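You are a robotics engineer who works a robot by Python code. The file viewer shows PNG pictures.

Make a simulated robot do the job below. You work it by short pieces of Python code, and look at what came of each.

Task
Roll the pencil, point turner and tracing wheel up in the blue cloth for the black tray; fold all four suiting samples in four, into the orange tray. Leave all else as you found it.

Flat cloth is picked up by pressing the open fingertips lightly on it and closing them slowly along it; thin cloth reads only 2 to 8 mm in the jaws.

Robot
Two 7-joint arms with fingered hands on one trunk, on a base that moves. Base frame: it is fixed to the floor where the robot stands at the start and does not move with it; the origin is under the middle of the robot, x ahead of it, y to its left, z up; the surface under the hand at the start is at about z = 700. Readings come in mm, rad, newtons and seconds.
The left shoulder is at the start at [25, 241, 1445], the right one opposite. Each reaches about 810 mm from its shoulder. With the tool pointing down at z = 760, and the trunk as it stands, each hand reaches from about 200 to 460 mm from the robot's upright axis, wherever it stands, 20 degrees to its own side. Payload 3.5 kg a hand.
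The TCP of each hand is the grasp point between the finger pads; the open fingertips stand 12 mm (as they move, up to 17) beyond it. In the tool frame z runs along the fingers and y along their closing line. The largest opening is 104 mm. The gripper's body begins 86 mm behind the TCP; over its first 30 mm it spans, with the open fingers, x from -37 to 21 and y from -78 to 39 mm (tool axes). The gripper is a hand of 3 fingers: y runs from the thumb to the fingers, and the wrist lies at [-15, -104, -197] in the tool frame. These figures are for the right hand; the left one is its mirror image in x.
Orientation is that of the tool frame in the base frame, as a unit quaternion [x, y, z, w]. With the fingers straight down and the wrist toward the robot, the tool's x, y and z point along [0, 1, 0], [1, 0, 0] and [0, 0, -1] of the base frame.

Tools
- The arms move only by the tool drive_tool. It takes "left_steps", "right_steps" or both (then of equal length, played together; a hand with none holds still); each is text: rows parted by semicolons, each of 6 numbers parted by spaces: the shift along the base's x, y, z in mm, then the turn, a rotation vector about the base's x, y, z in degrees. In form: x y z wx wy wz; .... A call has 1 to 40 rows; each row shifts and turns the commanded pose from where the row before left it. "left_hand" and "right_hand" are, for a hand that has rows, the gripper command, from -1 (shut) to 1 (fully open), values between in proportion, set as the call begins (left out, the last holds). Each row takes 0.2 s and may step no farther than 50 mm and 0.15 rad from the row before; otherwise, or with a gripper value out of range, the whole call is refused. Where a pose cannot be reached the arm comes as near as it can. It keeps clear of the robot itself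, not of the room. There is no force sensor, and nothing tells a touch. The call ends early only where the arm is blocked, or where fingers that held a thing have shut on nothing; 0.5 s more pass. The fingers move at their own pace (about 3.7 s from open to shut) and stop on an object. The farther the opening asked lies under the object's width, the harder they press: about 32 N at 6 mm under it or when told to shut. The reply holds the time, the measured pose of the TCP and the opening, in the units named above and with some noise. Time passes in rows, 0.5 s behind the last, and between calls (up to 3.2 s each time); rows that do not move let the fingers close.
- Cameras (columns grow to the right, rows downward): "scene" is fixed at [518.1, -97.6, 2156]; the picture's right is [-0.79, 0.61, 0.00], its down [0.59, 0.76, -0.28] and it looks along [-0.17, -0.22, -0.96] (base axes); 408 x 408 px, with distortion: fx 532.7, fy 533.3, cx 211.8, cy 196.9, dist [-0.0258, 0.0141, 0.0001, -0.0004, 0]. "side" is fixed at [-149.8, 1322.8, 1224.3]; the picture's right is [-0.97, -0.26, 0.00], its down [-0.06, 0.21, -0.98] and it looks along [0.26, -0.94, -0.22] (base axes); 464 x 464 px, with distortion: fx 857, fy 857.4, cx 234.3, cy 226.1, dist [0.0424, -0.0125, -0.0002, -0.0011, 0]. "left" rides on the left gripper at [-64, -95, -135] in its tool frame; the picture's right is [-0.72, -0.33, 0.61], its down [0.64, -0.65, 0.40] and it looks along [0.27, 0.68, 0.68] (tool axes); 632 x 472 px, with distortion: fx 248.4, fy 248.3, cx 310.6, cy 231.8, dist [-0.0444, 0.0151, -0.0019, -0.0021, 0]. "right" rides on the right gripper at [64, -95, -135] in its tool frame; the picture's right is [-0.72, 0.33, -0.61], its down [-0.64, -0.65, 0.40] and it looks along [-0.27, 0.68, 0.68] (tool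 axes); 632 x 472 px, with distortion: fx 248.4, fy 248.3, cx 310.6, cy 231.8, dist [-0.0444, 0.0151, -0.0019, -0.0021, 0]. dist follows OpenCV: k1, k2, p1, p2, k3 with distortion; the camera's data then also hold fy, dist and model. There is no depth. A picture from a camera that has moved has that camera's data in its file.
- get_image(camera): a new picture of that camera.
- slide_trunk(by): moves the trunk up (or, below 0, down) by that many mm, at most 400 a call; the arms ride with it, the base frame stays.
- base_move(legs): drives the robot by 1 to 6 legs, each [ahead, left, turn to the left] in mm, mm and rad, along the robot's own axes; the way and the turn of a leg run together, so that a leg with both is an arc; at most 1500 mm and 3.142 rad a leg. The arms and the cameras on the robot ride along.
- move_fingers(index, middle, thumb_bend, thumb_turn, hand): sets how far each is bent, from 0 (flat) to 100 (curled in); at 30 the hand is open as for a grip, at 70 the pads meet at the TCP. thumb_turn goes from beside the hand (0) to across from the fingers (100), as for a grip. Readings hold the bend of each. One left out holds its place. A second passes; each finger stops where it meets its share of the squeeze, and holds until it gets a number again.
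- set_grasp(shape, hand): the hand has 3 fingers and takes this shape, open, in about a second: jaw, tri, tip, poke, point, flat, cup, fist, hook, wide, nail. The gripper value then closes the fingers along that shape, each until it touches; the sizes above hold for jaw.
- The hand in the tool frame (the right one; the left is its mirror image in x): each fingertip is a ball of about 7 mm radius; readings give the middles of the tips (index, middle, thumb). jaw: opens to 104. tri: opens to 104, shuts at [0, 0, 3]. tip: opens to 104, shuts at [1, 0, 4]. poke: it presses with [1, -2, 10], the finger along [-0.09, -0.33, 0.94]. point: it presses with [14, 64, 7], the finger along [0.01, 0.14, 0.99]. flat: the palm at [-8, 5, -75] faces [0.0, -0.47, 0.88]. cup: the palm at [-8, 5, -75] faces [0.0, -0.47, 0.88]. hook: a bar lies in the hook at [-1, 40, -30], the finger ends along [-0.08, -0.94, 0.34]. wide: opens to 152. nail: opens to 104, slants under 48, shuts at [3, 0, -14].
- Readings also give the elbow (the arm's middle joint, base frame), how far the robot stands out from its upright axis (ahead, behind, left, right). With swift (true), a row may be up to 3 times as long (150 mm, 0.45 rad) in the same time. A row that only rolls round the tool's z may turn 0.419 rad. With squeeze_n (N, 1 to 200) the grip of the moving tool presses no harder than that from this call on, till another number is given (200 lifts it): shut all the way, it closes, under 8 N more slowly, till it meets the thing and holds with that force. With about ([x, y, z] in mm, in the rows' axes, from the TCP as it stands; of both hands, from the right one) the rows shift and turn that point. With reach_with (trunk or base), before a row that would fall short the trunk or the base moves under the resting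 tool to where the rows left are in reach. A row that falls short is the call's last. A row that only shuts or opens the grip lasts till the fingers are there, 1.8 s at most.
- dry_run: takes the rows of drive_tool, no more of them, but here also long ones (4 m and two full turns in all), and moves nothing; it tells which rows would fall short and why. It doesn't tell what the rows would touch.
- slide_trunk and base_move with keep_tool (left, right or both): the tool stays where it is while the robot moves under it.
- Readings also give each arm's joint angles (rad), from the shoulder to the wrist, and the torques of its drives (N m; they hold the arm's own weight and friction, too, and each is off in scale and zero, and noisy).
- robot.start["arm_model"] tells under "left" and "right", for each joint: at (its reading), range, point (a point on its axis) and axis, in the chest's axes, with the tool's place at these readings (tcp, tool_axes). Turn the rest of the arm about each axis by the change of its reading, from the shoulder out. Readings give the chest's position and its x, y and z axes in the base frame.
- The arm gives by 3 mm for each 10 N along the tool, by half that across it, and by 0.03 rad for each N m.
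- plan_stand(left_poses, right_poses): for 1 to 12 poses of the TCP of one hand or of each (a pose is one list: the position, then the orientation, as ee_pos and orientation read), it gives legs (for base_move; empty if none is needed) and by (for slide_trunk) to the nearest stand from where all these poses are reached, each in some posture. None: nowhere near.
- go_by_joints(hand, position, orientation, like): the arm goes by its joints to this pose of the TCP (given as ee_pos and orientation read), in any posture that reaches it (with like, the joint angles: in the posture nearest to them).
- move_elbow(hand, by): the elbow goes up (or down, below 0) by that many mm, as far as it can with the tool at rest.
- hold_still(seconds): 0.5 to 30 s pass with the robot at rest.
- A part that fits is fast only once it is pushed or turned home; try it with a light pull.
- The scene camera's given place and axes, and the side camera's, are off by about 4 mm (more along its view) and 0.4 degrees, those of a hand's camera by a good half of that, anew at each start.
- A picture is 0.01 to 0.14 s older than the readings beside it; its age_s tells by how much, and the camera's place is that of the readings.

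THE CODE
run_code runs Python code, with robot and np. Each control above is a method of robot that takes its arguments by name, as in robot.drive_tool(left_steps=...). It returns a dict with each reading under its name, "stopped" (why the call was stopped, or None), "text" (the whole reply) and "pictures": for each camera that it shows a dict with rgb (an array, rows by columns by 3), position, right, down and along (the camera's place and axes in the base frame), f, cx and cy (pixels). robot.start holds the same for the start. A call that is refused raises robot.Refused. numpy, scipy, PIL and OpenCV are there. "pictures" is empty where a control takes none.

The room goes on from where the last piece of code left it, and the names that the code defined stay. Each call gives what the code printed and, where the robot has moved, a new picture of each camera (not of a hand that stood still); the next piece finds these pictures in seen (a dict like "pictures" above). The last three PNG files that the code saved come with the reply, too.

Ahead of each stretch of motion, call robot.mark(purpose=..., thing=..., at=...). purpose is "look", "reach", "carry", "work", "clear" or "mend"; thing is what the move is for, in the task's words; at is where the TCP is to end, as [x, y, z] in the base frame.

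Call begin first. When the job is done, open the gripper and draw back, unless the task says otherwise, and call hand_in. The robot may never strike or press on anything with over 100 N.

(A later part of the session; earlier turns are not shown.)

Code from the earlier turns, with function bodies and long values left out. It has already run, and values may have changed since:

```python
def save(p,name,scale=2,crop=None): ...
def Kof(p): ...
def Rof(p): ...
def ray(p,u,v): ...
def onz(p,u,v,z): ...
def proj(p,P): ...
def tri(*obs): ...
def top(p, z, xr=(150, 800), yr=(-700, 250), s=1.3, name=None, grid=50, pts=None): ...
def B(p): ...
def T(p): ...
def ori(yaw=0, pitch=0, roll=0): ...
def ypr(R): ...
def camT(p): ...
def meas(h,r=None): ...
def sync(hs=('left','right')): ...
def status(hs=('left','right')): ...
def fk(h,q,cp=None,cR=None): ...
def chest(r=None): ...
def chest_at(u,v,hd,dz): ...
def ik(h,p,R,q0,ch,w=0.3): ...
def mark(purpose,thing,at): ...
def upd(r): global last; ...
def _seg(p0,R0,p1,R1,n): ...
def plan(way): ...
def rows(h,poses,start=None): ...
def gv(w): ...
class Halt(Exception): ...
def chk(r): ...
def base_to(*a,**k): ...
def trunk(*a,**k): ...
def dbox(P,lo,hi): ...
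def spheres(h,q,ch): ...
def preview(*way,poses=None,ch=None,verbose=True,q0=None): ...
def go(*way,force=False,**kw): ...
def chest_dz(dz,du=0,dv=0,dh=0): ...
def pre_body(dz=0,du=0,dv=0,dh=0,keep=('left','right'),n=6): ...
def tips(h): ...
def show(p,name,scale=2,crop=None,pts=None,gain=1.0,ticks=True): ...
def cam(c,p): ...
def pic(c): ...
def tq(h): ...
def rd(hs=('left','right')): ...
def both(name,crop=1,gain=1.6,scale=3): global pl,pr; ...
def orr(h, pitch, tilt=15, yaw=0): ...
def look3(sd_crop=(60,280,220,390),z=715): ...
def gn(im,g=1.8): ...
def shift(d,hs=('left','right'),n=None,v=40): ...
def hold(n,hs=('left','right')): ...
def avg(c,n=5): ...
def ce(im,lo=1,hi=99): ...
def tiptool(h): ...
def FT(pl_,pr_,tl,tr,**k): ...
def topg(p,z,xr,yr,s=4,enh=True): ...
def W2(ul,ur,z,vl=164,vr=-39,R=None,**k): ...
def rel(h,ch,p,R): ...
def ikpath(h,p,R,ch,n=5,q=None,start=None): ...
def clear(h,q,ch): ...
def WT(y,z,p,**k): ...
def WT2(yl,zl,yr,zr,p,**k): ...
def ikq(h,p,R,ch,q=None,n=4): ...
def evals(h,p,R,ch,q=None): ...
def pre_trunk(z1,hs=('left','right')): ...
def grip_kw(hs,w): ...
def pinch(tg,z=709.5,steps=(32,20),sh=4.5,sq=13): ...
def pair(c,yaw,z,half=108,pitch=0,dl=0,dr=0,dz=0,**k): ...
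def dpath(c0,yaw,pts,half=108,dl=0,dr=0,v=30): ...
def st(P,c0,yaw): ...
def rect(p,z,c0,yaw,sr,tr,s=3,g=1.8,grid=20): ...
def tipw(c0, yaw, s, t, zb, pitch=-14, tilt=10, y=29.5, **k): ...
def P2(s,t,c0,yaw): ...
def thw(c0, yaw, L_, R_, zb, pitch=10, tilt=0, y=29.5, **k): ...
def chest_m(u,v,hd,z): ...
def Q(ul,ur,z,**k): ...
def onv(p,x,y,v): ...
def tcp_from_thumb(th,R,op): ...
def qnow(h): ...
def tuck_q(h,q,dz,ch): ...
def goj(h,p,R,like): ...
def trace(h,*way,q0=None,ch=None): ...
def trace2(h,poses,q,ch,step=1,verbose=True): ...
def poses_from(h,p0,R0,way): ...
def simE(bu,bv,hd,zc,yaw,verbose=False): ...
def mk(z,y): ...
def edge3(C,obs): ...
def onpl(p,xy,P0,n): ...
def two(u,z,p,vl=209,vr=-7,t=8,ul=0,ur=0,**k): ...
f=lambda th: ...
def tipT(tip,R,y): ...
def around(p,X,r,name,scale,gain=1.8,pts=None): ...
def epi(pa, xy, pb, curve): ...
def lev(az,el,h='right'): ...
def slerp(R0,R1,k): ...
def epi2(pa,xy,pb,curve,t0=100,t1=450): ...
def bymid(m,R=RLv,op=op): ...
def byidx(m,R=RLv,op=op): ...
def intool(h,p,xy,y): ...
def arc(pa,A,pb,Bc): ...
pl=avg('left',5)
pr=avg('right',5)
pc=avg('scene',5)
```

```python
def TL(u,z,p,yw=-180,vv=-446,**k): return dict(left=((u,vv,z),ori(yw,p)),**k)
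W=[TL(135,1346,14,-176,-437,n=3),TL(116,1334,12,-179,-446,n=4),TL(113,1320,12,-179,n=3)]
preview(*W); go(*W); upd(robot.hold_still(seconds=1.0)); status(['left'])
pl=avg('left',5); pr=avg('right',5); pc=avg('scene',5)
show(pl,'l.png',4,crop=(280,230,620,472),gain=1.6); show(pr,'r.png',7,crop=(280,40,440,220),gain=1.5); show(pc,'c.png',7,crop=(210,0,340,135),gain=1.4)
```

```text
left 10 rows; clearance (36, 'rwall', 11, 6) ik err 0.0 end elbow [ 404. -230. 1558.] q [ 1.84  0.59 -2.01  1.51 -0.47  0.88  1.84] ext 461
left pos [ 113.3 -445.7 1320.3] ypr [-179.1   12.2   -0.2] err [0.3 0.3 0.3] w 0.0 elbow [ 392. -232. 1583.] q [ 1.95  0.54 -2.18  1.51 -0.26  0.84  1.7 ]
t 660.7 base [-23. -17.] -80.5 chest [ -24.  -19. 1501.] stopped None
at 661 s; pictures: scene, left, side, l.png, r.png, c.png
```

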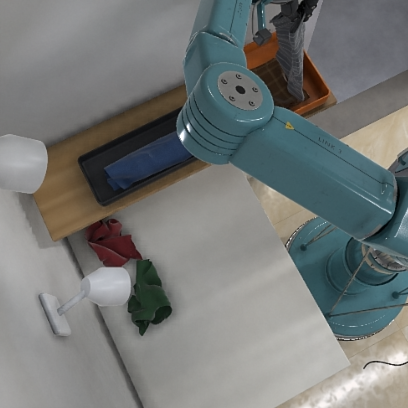

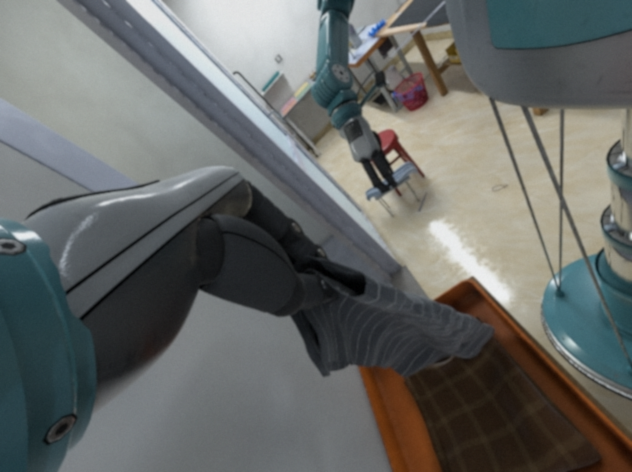

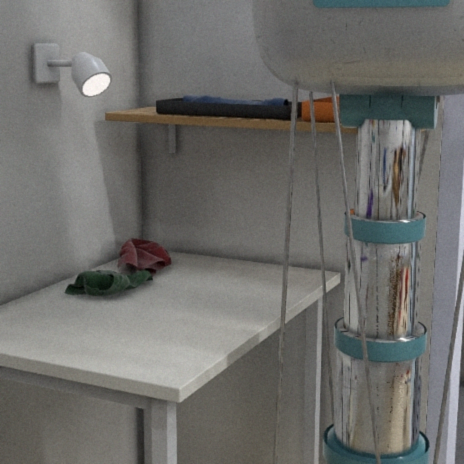

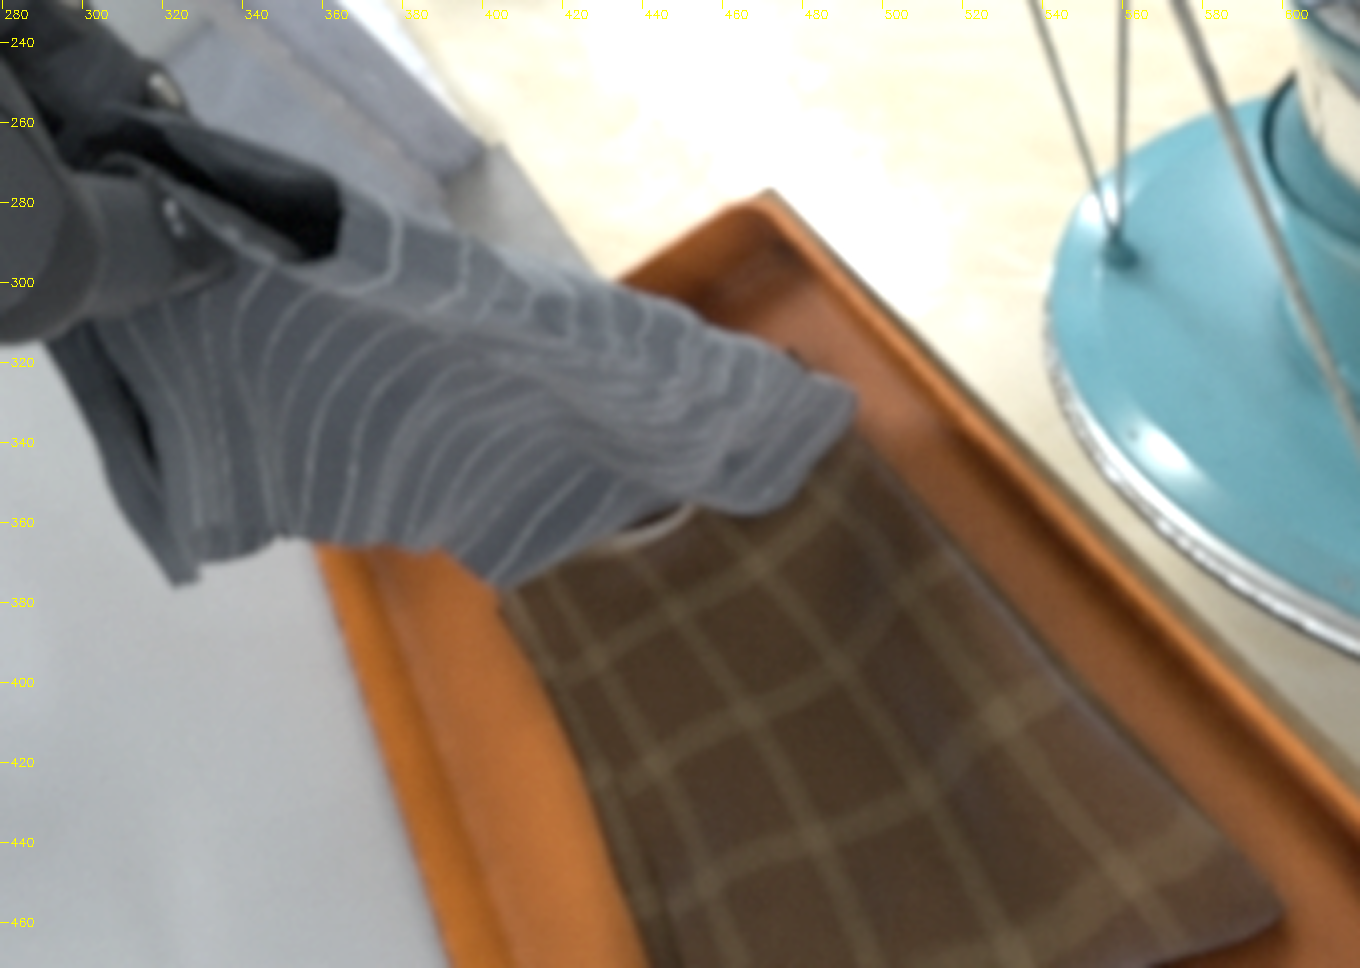

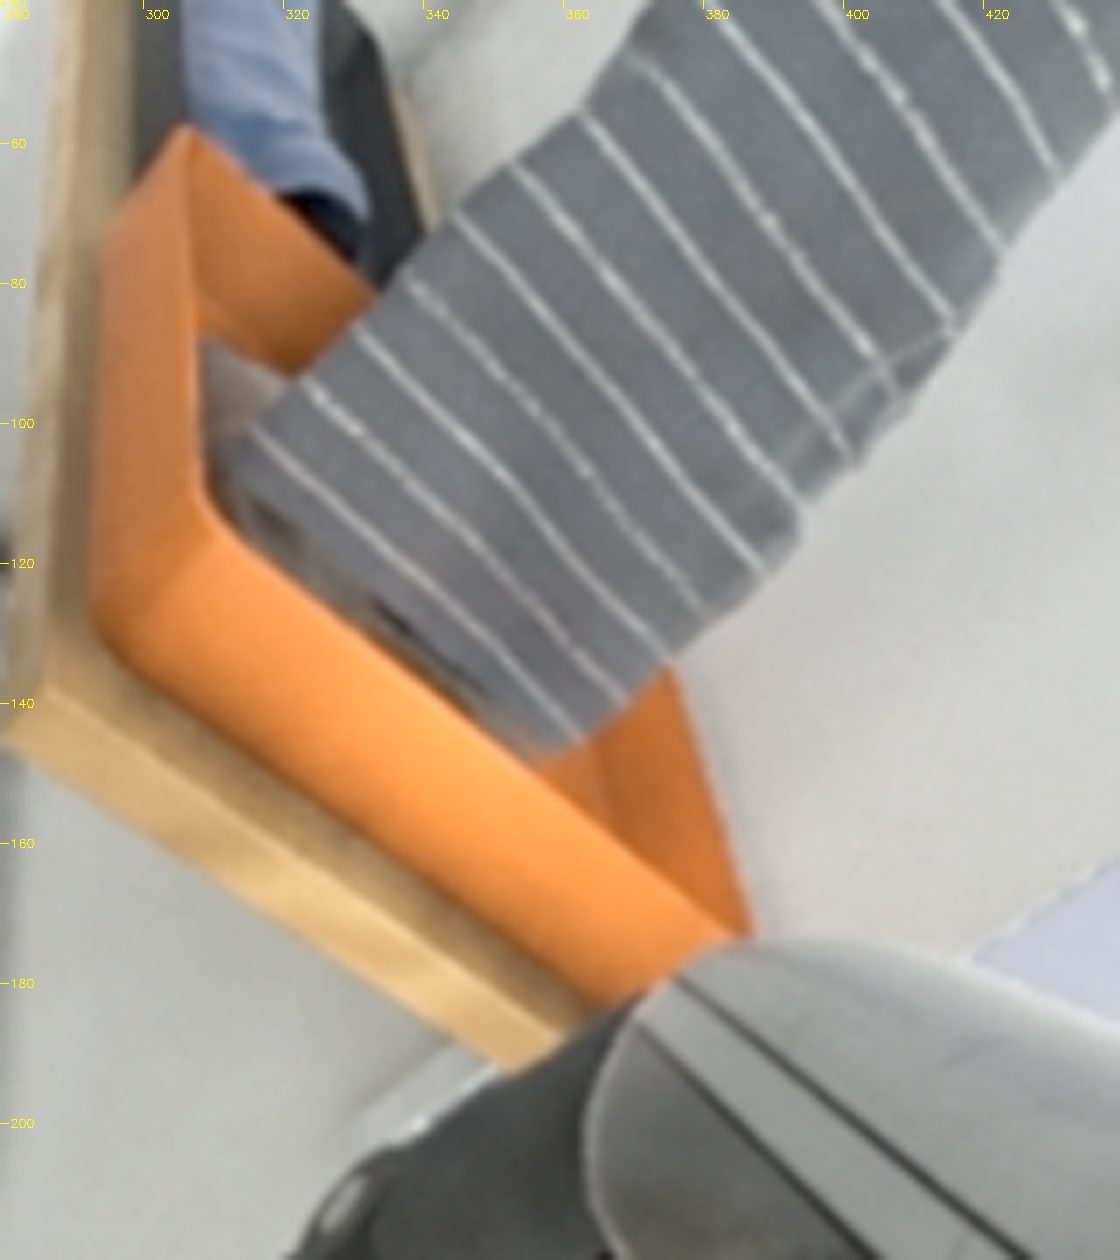

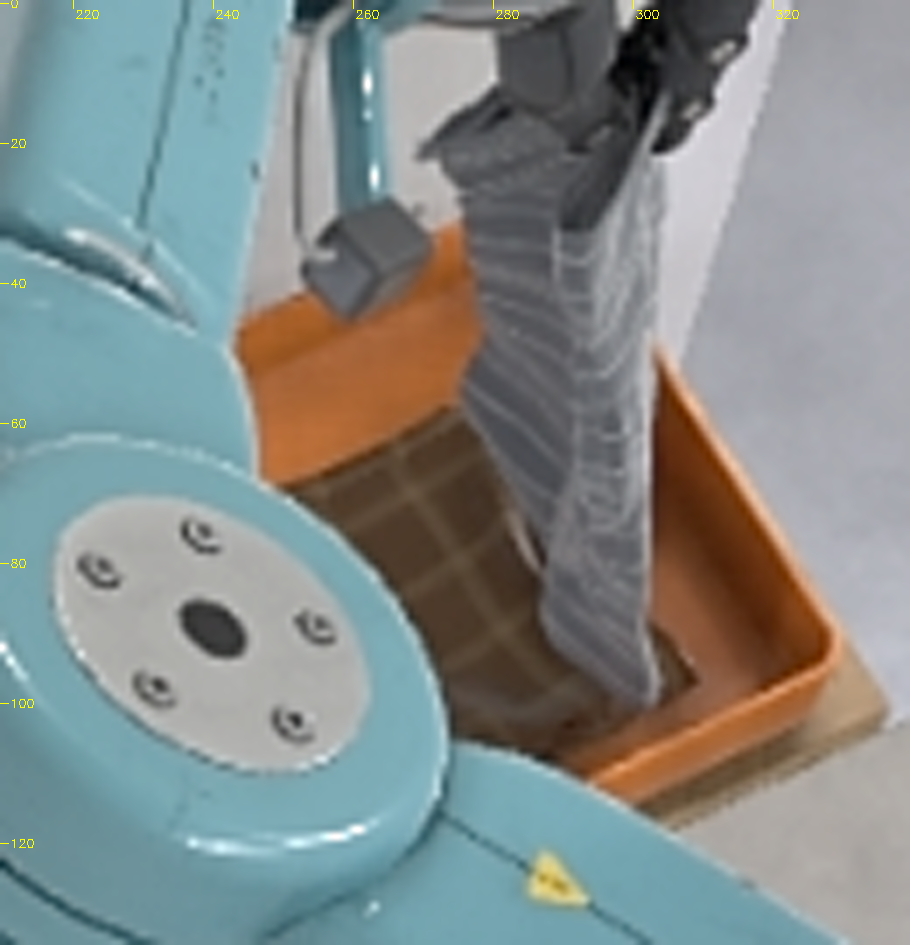

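```python
print('lip',tri((pl,441,365),(pc,284,77)),tri((pl,441,365),(pr,341,131)))
print('fold corner',tri((pl,494,329),(pr,312,106)),tri((pl,494,329),(pc,303,100)))
print('open corner',tri((pl,404,377),(pr,357,147.5)))
print('mid',tri((pl,468,358),(pc,288,90)),tri((pl,441,358),(pr,339,130)))
```

```text
lip (array([ 117.5, -448.8, 1093. ]), [2.0, 2.0]) (array([ 114.4, -454.5, 1082.4]), [3.4, 3.4])
fold corner (array([ 110.3, -380.4, 1086.5]), [4.4, 4.4]) (array([ 114.7, -376. , 1105.3]), [3.5, 3.5])
open corner (array([ 106.6, -502.5, 1080.6]), [0.6, 0.6])
mid (array([ 123.3, -418.7, 1088.2]), [1.7, 1.7]) (array([ 108.8, -448.5, 1083.8]), [2.1, 2.1])
at 661 s; pictures: none, as the robot has not moved
```

```python
mark('work','grey suiting sample, second fold in the orange tray',(138,-446,1106))
W=[TL(116,1328,12,-179,n=2),TL(122,1324,12,-179,n=2),TL(123,1310,12,-179,n=3),TL(134,1296,13,-179,n=2),TL(164,1269,16,-179,v=13),TL(207,1237,18,-180,v=14),TL(234,1213,16,-180,v=13),TL(243,1186,10,-180,v=11)]
preview(*W); go(*W); status(['left'])
pl=avg('left',5); pr=avg('right',5); pc=avg('scene',5)
show(pl,'l.png',4,crop=(230,130,570,420),gain=1.6); show(pr,'r.png',7,crop=(280,10,420,190),gain=1.5); show(pc,'c.png',7,crop=(205,0,340,135),gain=1.4)
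```

```text
left 23 rows; clearance (34, 'rwall', 11, 16) ik err 0.0 end elbow [ 424. -220. 1497.] q [ 1.63  0.66 -2.2   1.21 -0.32  1.01  1.33] ext 509
left pos [ 244.3 -445.4 1185.2] ypr [-1.799e+02  9.900e+00 -1.000e-01] err [ 1.3  0.6 -0.8] w 0.0 elbow [ 425. -219. 1495.] q [ 1.62  0.67 -2.18  1.21 -0.34  1.02  1.34]
t 665.7 base [-23. -17.] -80.5 chest [ -24.  -19. 1501.] stopped None
at 666 s; pictures: scene, left, side, l.png, r.png, c.png
```

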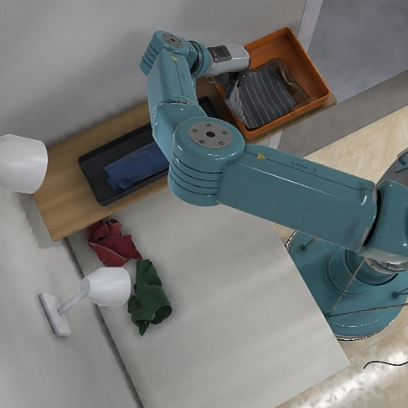

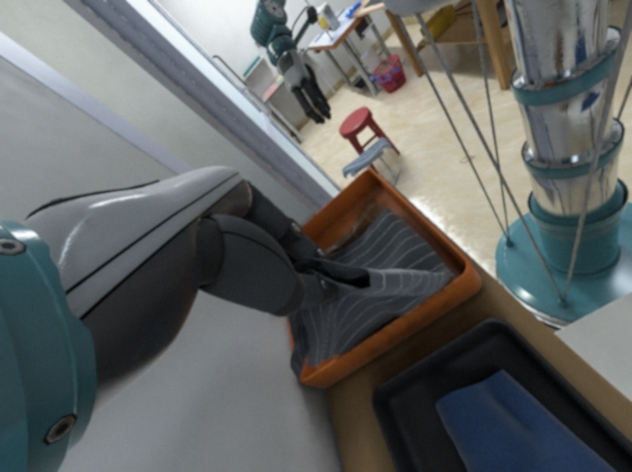

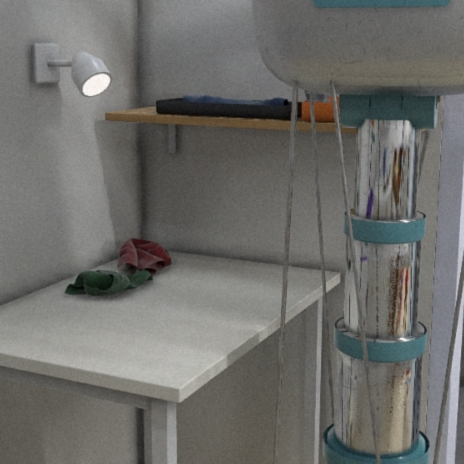

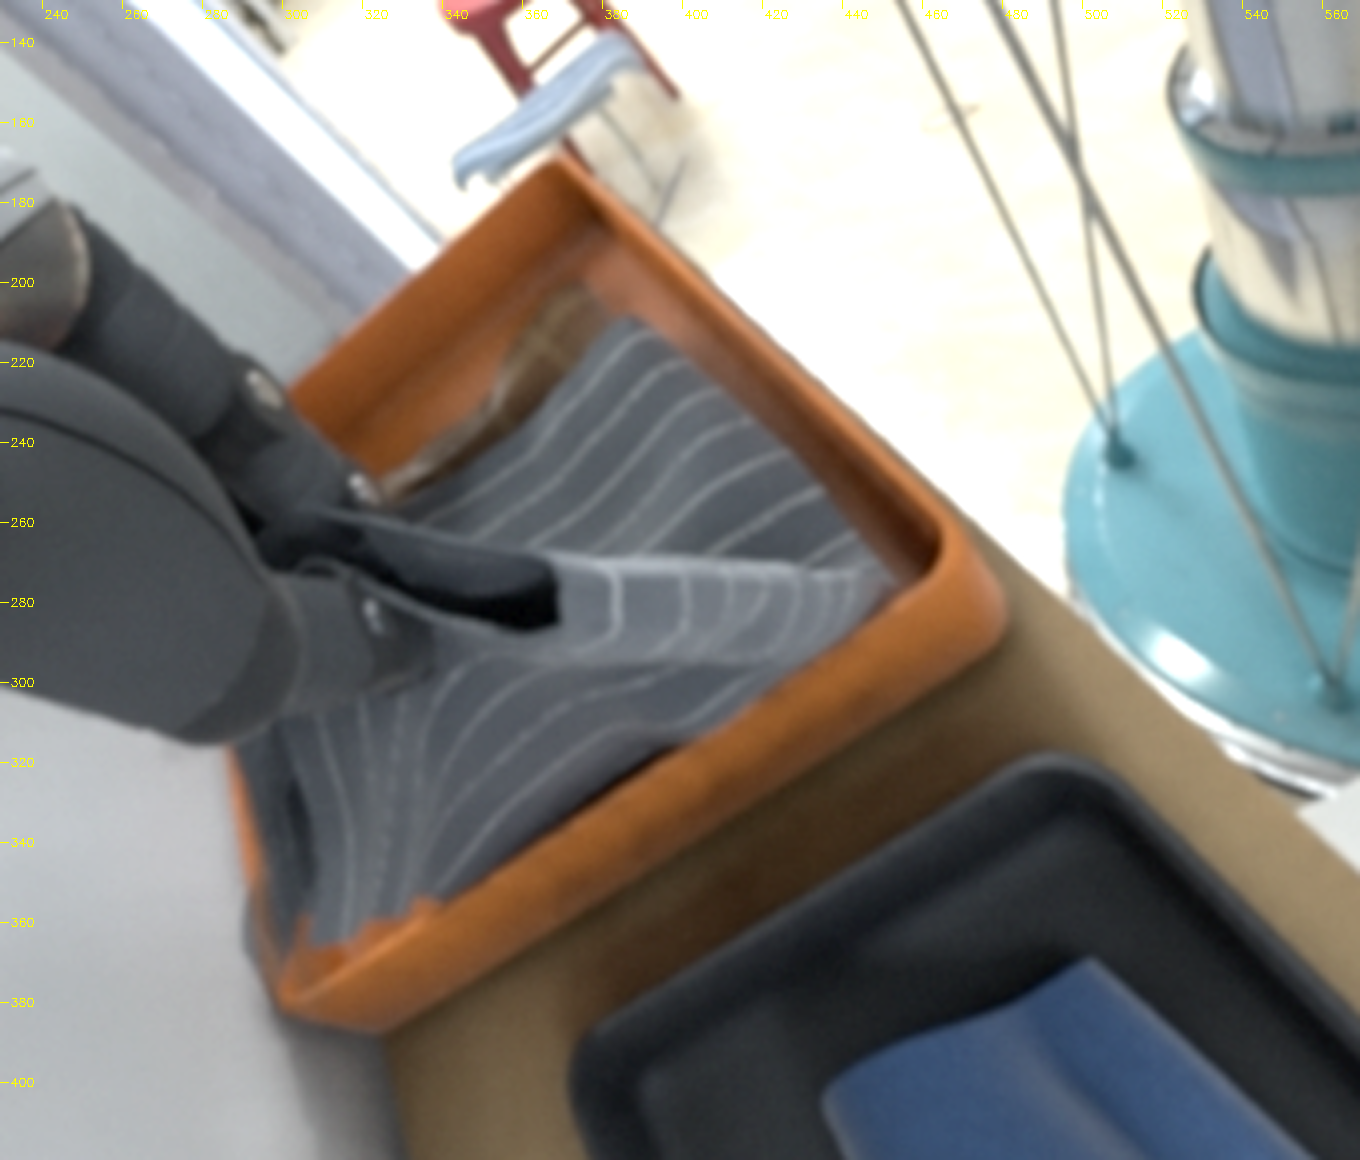

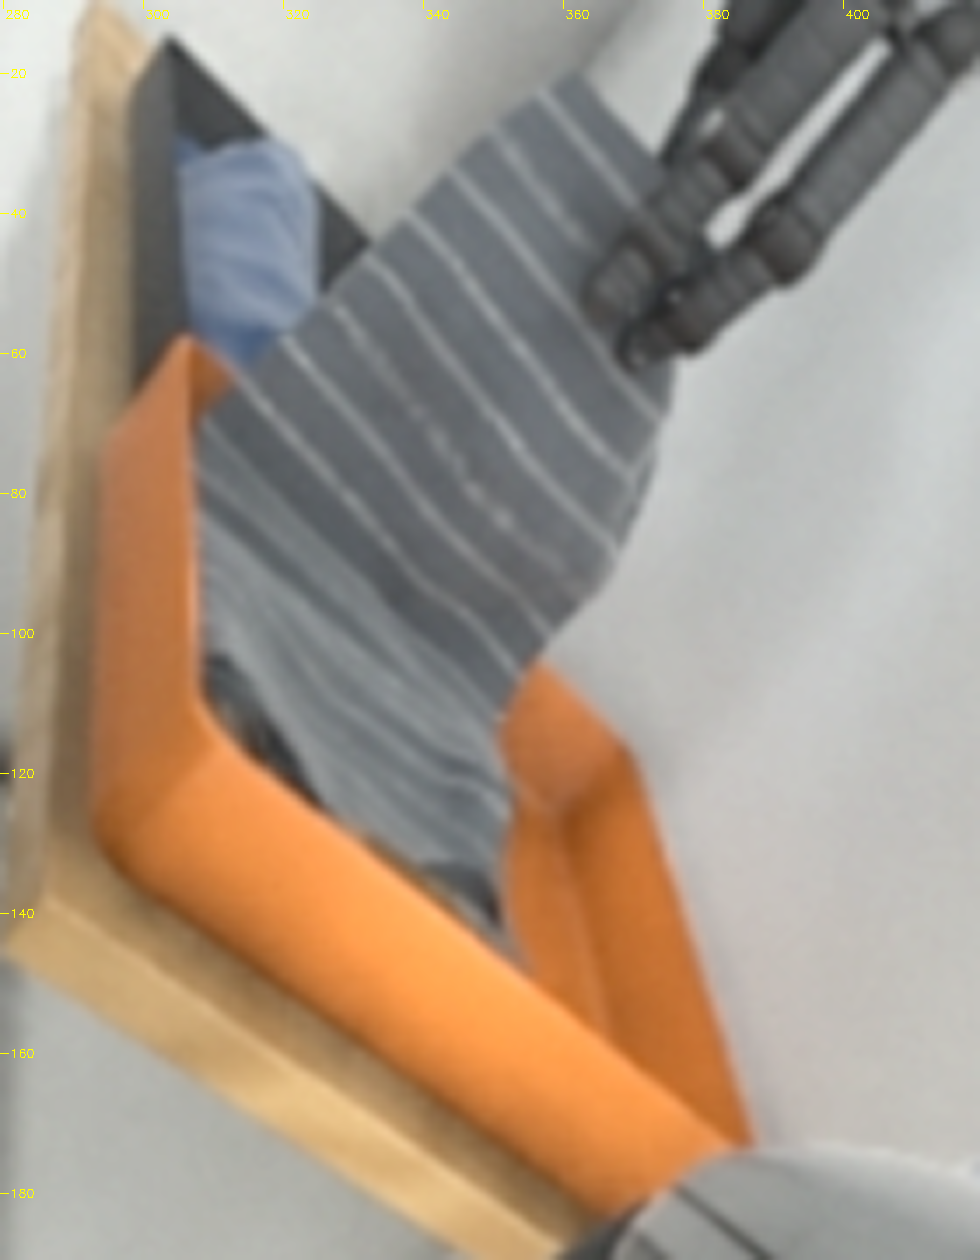

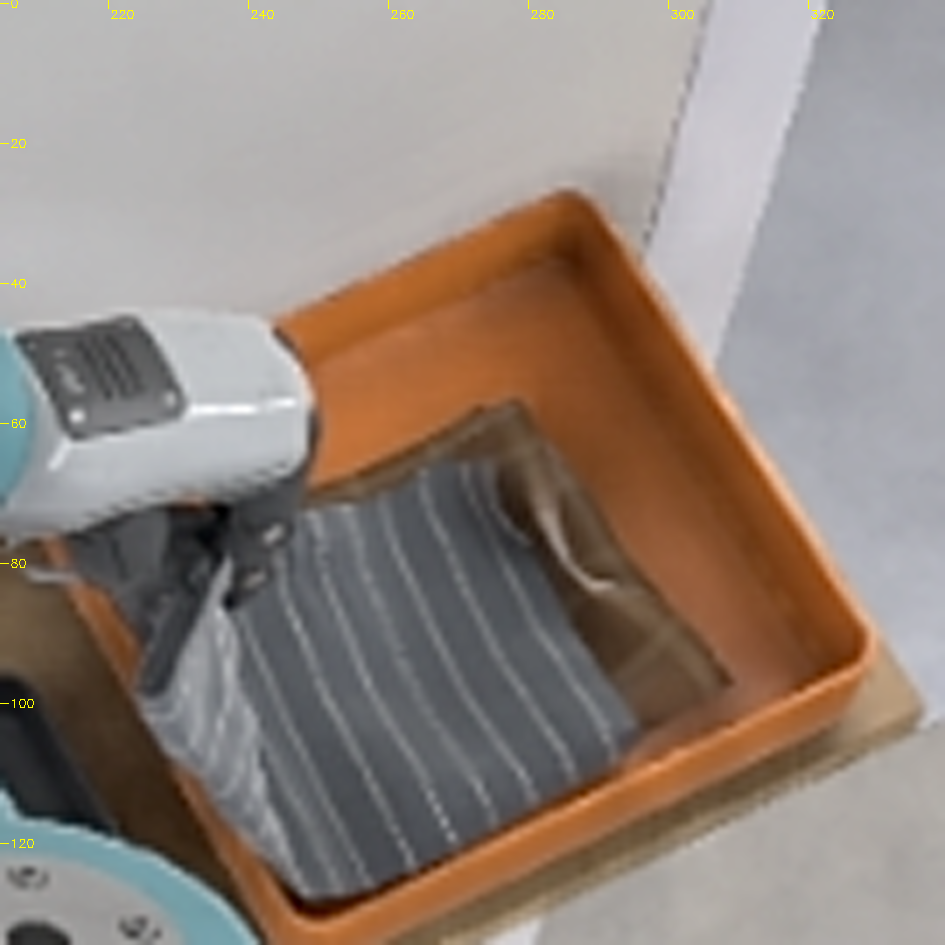

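```python
print(tri((pl,387,209),(pc,296,104)),tri((pl,387,209),(pr,310,104)))
print([onz(pl,*xy,1078).round().tolist() for xy in [(387,209),(374,220),(361,235),(345,247),(328,256)]])
print([onz(pc,*xy,1078).round().tolist() for xy in [(296,104),(289,94),(281,78),(275,66),(262,68),(251,128),(309,97)]])
print([onz(pl,*xy,1076).round().tolist() for xy in [(393,212),(402,219),(410,226),(419,233),(429,241),(437,251),(445,261)]])
```

```text
(array([ 122.2, -380.5, 1083.3]), [2.2, 2.2]) (array([ 121.5, -381.4, 1082.2]), [2.9, 2.9])
[[118.0, -379.0, 1078.0], [119.0, -400.0, 1078.0], [125.0, -425.0, 1078.0], [123.0, -451.0, 1078.0], [116.0, -479.0, 1078.0]]
[[119.0, -384.0, 1078.0], [121.0, -413.0, 1078.0], [117.0, -456.0, 1078.0], [114.0, -488.0, 1078.0], [143.0, -498.0, 1078.0], [235.0, -380.0, 1078.0], [85.0, -386.0, 1078.0]]
[[127.0, -376.0, 1076.0], [146.0, -373.0, 1076.0], [162.0, -372.0, 1076.0], [178.0, -370.0, 1076.0], [194.0, -369.0, 1076.0], [209.0, -370.0, 1076.0], [223.0, -371.0, 1076.0]]
at 666 s; pictures: none, as the robot has not moved
```

```python
W=[TL(223,1179,2,-180,-443,v=11),TL(195,1161,-10,-180,-440,v=12),TL(171,1139,-20,-180,-438,v=12),TL(156,1120,-27,-180,-437,v=10),TL(149,1109,-30,-180,-436,v=7)]
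preview(*W); go(*W); status(['left'])
pl=avg('left',5); pr=avg('right',5); pc=avg('scene',5)
show(pl,'l.png',4,crop=(220,150,560,472),gain=1.7); show(pr,'r.png',8,crop=(285,45,415,180),gain=1.5); show(pc,'c.png',7,crop=(205,0,340,135),gain=1.4)
```

```text
left 13 rows; clearance (35, 'rwall', 11, 0) ik err 0.0 end elbow [ 309. -287. 1485.] q [ 1.58  0.22 -2.18  1.35 -1.32  0.88  2.43] ext 488
left pos [ 149.5 -435.  1108.8] ypr [180.  -29.9  -0. ] err [ 0.5  1.  -0.2] w 0.0 elbow [ 291. -292. 1509.] q [ 1.67  0.15 -2.36  1.36 -1.13  0.76  2.38]
t 669.3 base [-23. -17.] -80.5 chest [ -24.  -19. 1501.] stopped None
at 669 s; pictures: scene, left, side, l.png, r.png, c.png
```

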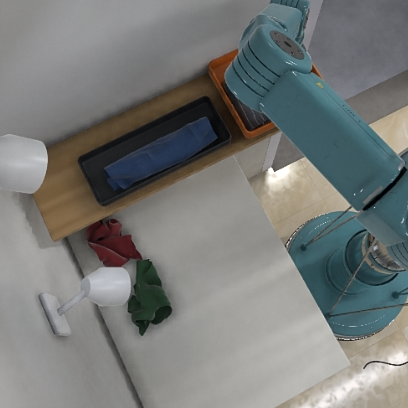

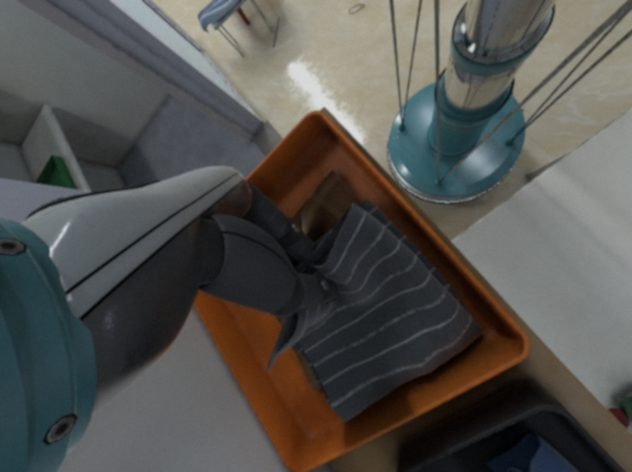

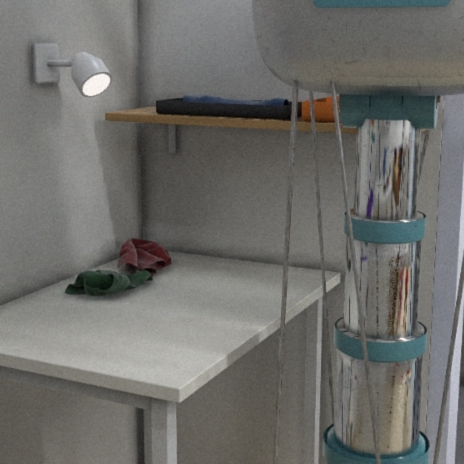

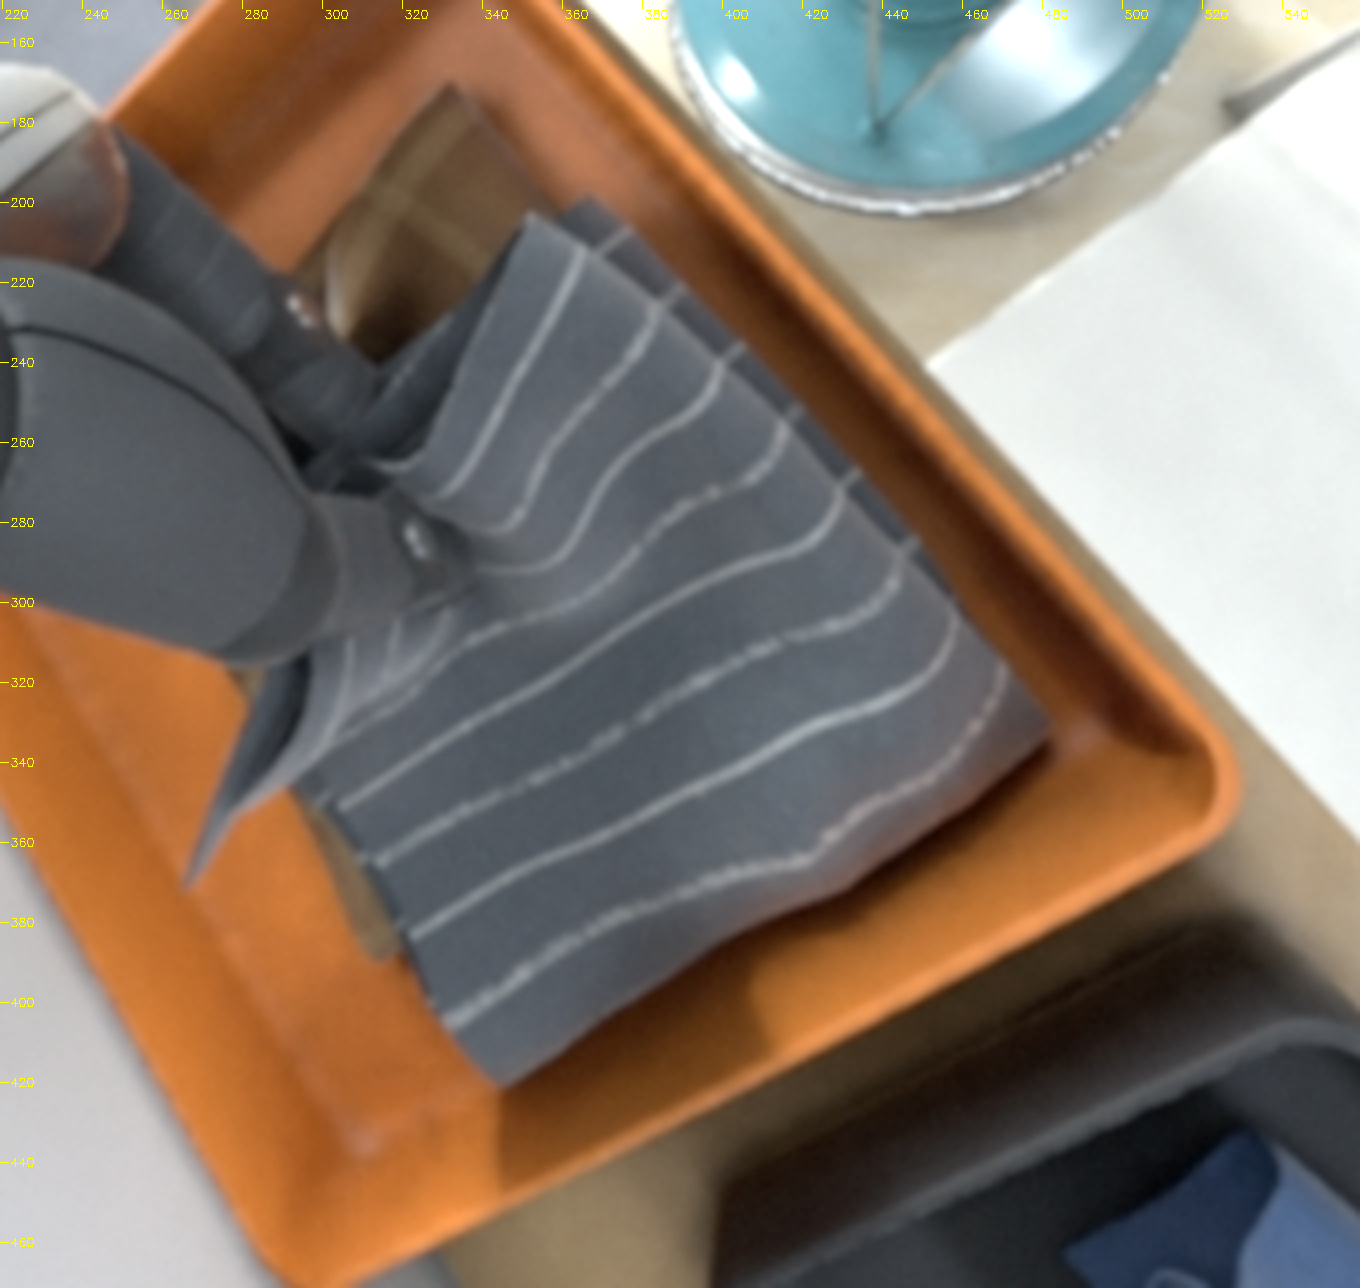

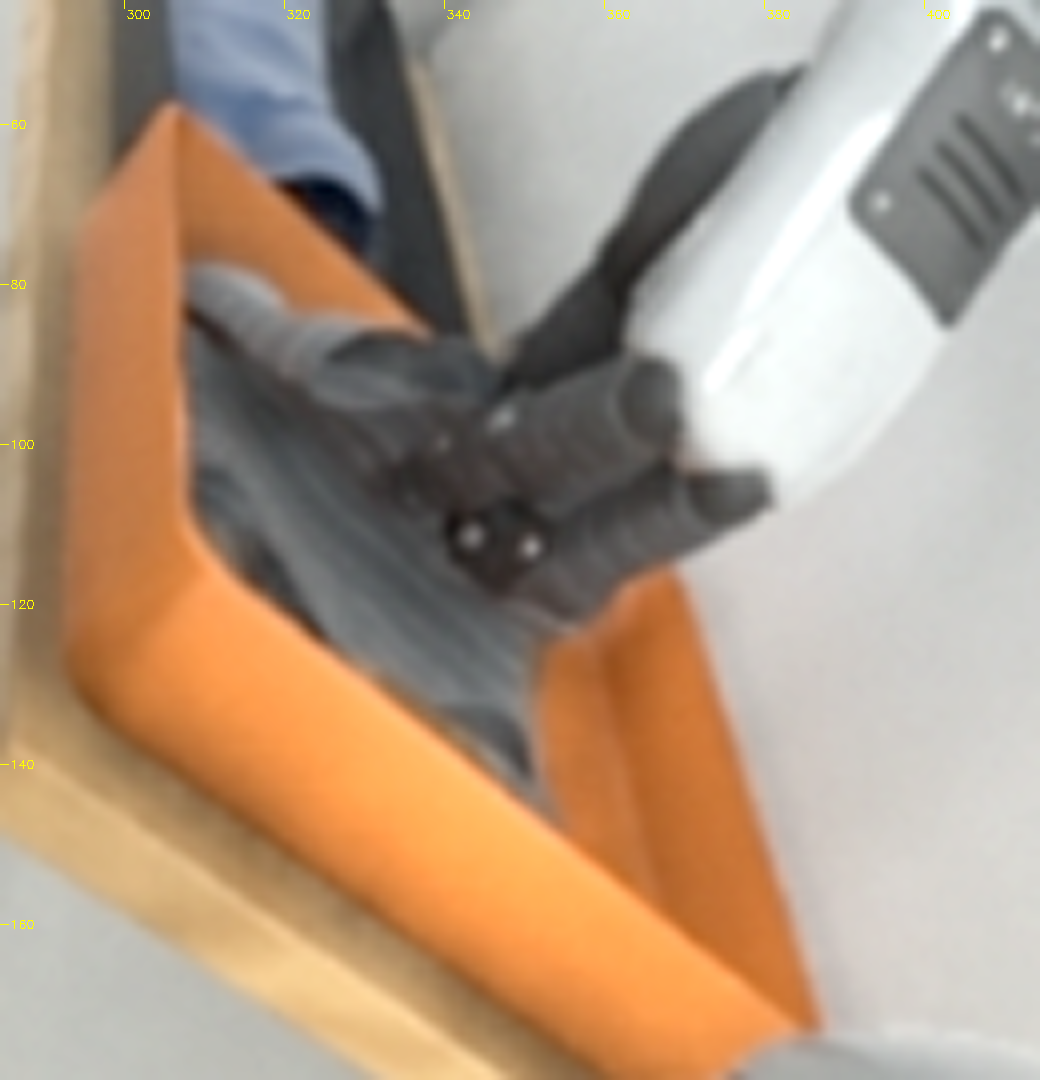

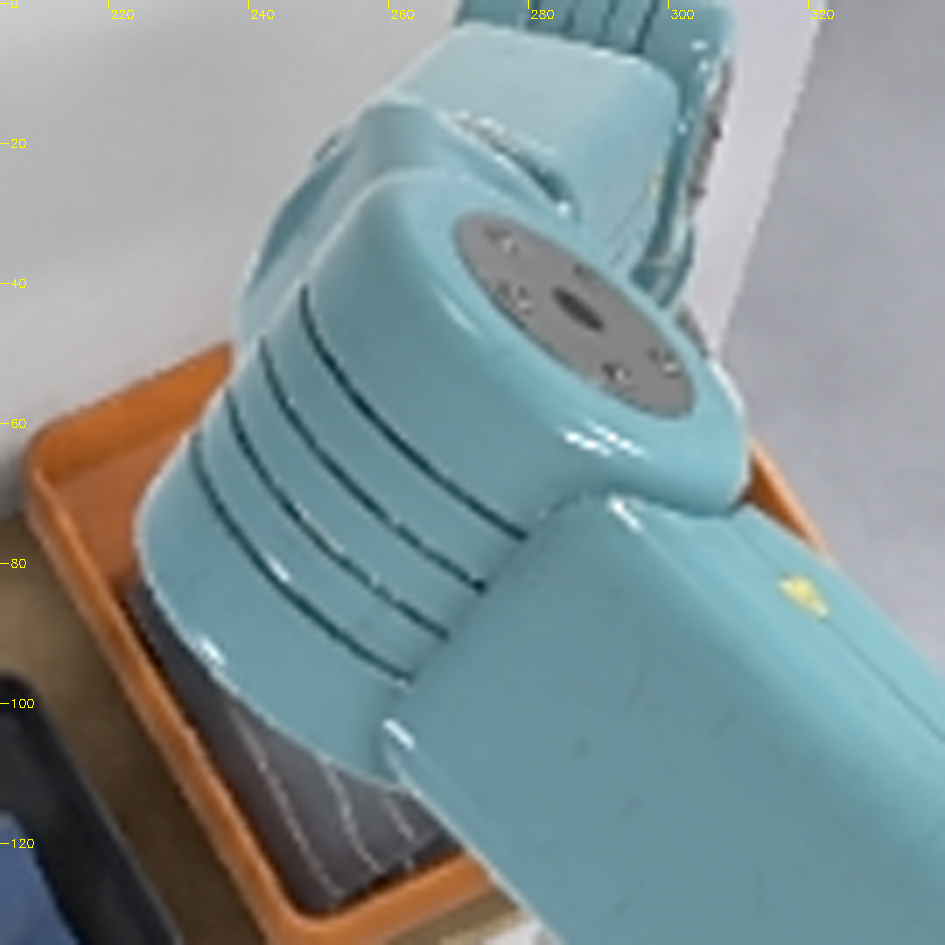

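```python
mark('clear','grey suiting sample',(120,-436,1150))
go(TL(148,1109,-30,-180,-436,n=2),TL(147,1110,-29,-180,-436,n=3),L=30)
print(tips('left').round(1))
pl=avg('left',5); pr=avg('right',5)
show(pl,'l.png',4,crop=(220,150,560,472),gain=1.7); show(pr,'r.png',8,crop=(285,45,415,180),gain=1.5)
```

```text
[[ 131.3 -428.9 1095.6]
 [ 131.5 -445.7 1096. ]
 [ 169.9 -434.1 1118.9]]
at 672 s; pictures: scene, left, side, l.png, r.png
```

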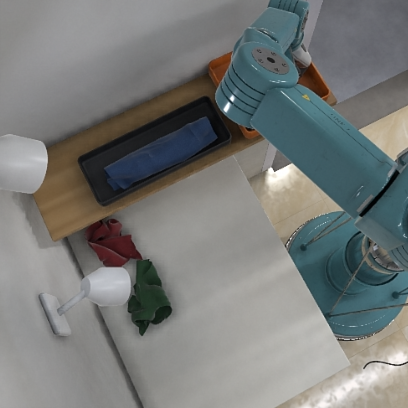

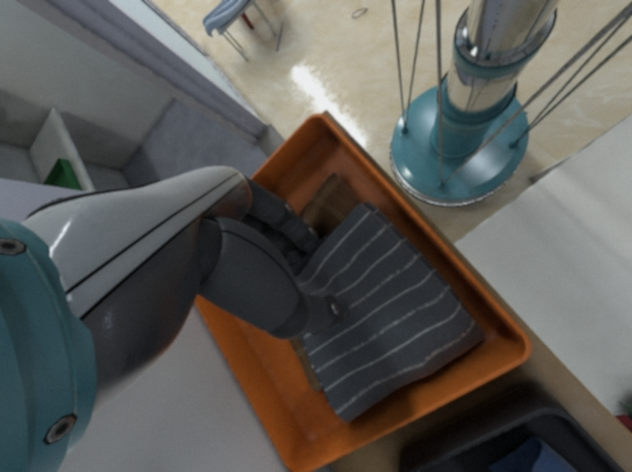

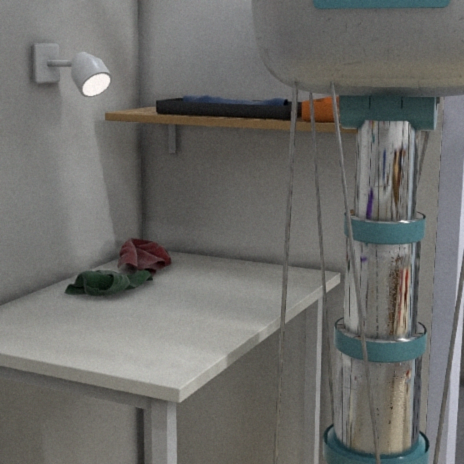

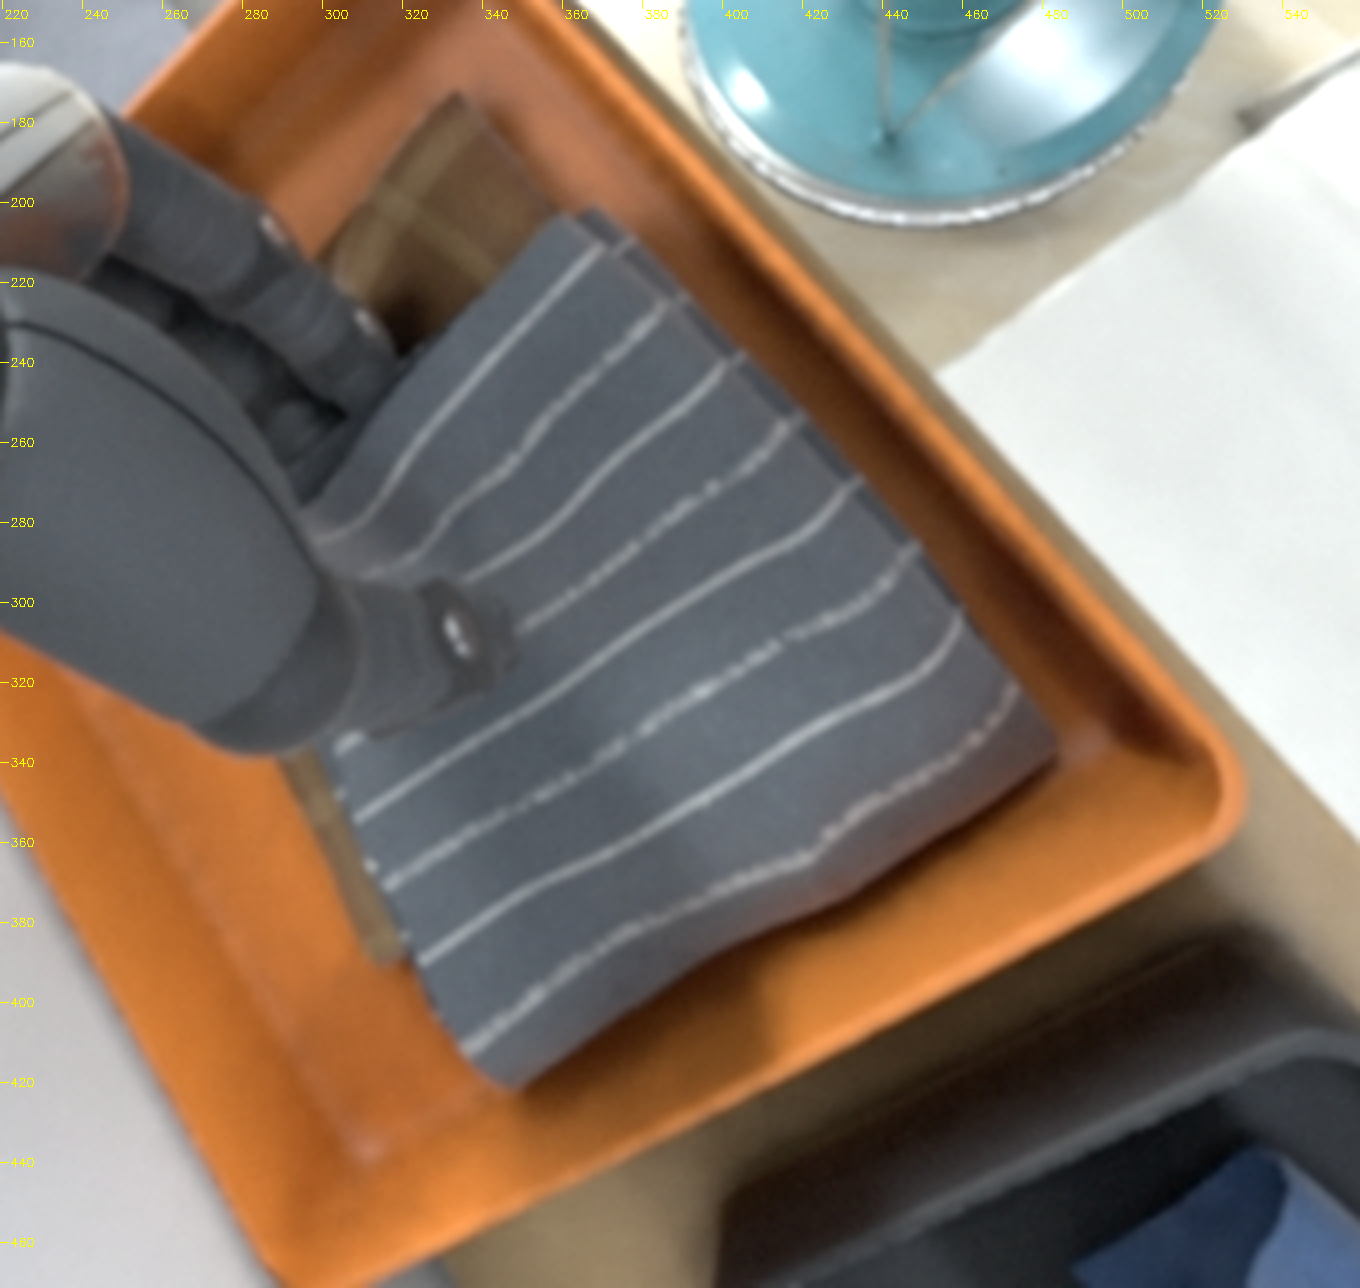

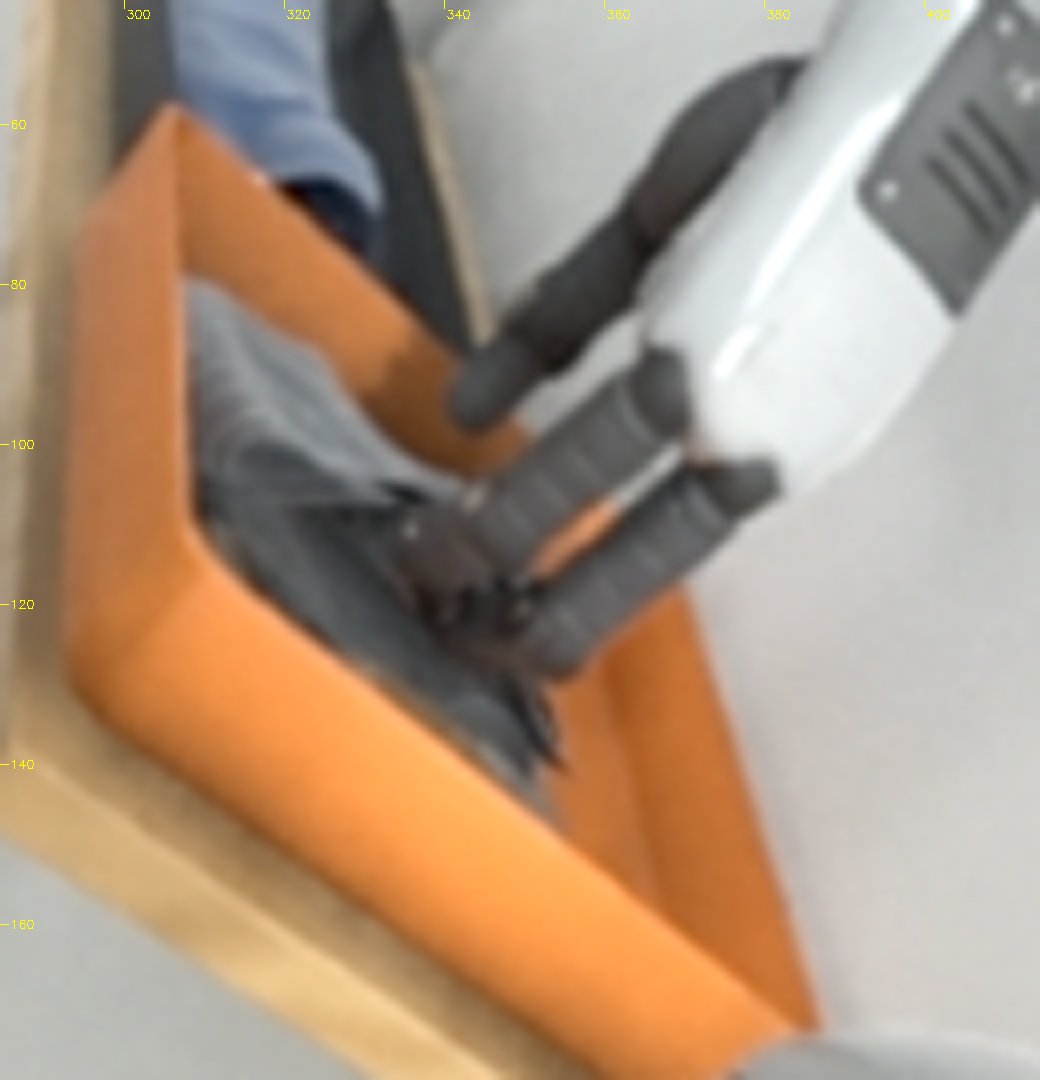

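```python
W=[dict(left=tipT((113,-437,1097),ori(-180,-27),22),v=9),dict(left=tipT((101,-437,1101),ori(-180,-22),22),v=8),dict(left=tipT((100,-434,1135),ori(-178,-12),22),v=16),dict(left=((165,-415,1185),ori(-168,2)),v=25)]
preview(*W); go(*W); status(['left'])
pl=avg('left',5); pr=avg('right',5); pc=avg('scene',5)
show(pl,'l.png',4,crop=(230,150,570,440),gain=1.7); show(pr,'r.png',8,crop=(285,45,415,180),gain=1.5)
```

```text
left 9 rows; clearance (43, 'rwall', 11, 0) ik err 0.0 end elbow [ 434. -210. 1502.] q [ 1.64  0.71 -2.07  1.68 -0.94  0.61  2.14] ext 429
left pos [ 165.4 -414.1 1184.7] ypr [-168.1    1.9   -0.2] err [ 0.4  0.9 -0.3] w 30.5 elbow [ 441. -202. 1477.] q [ 1.52  0.76 -1.89  1.68 -1.09  0.7   2.22]
t 674.0 base [-23. -17.] -80.5 chest [ -24.  -20. 1500.] stopped None
at 674 s; pictures: scene, left, side, l.png, r.png
```

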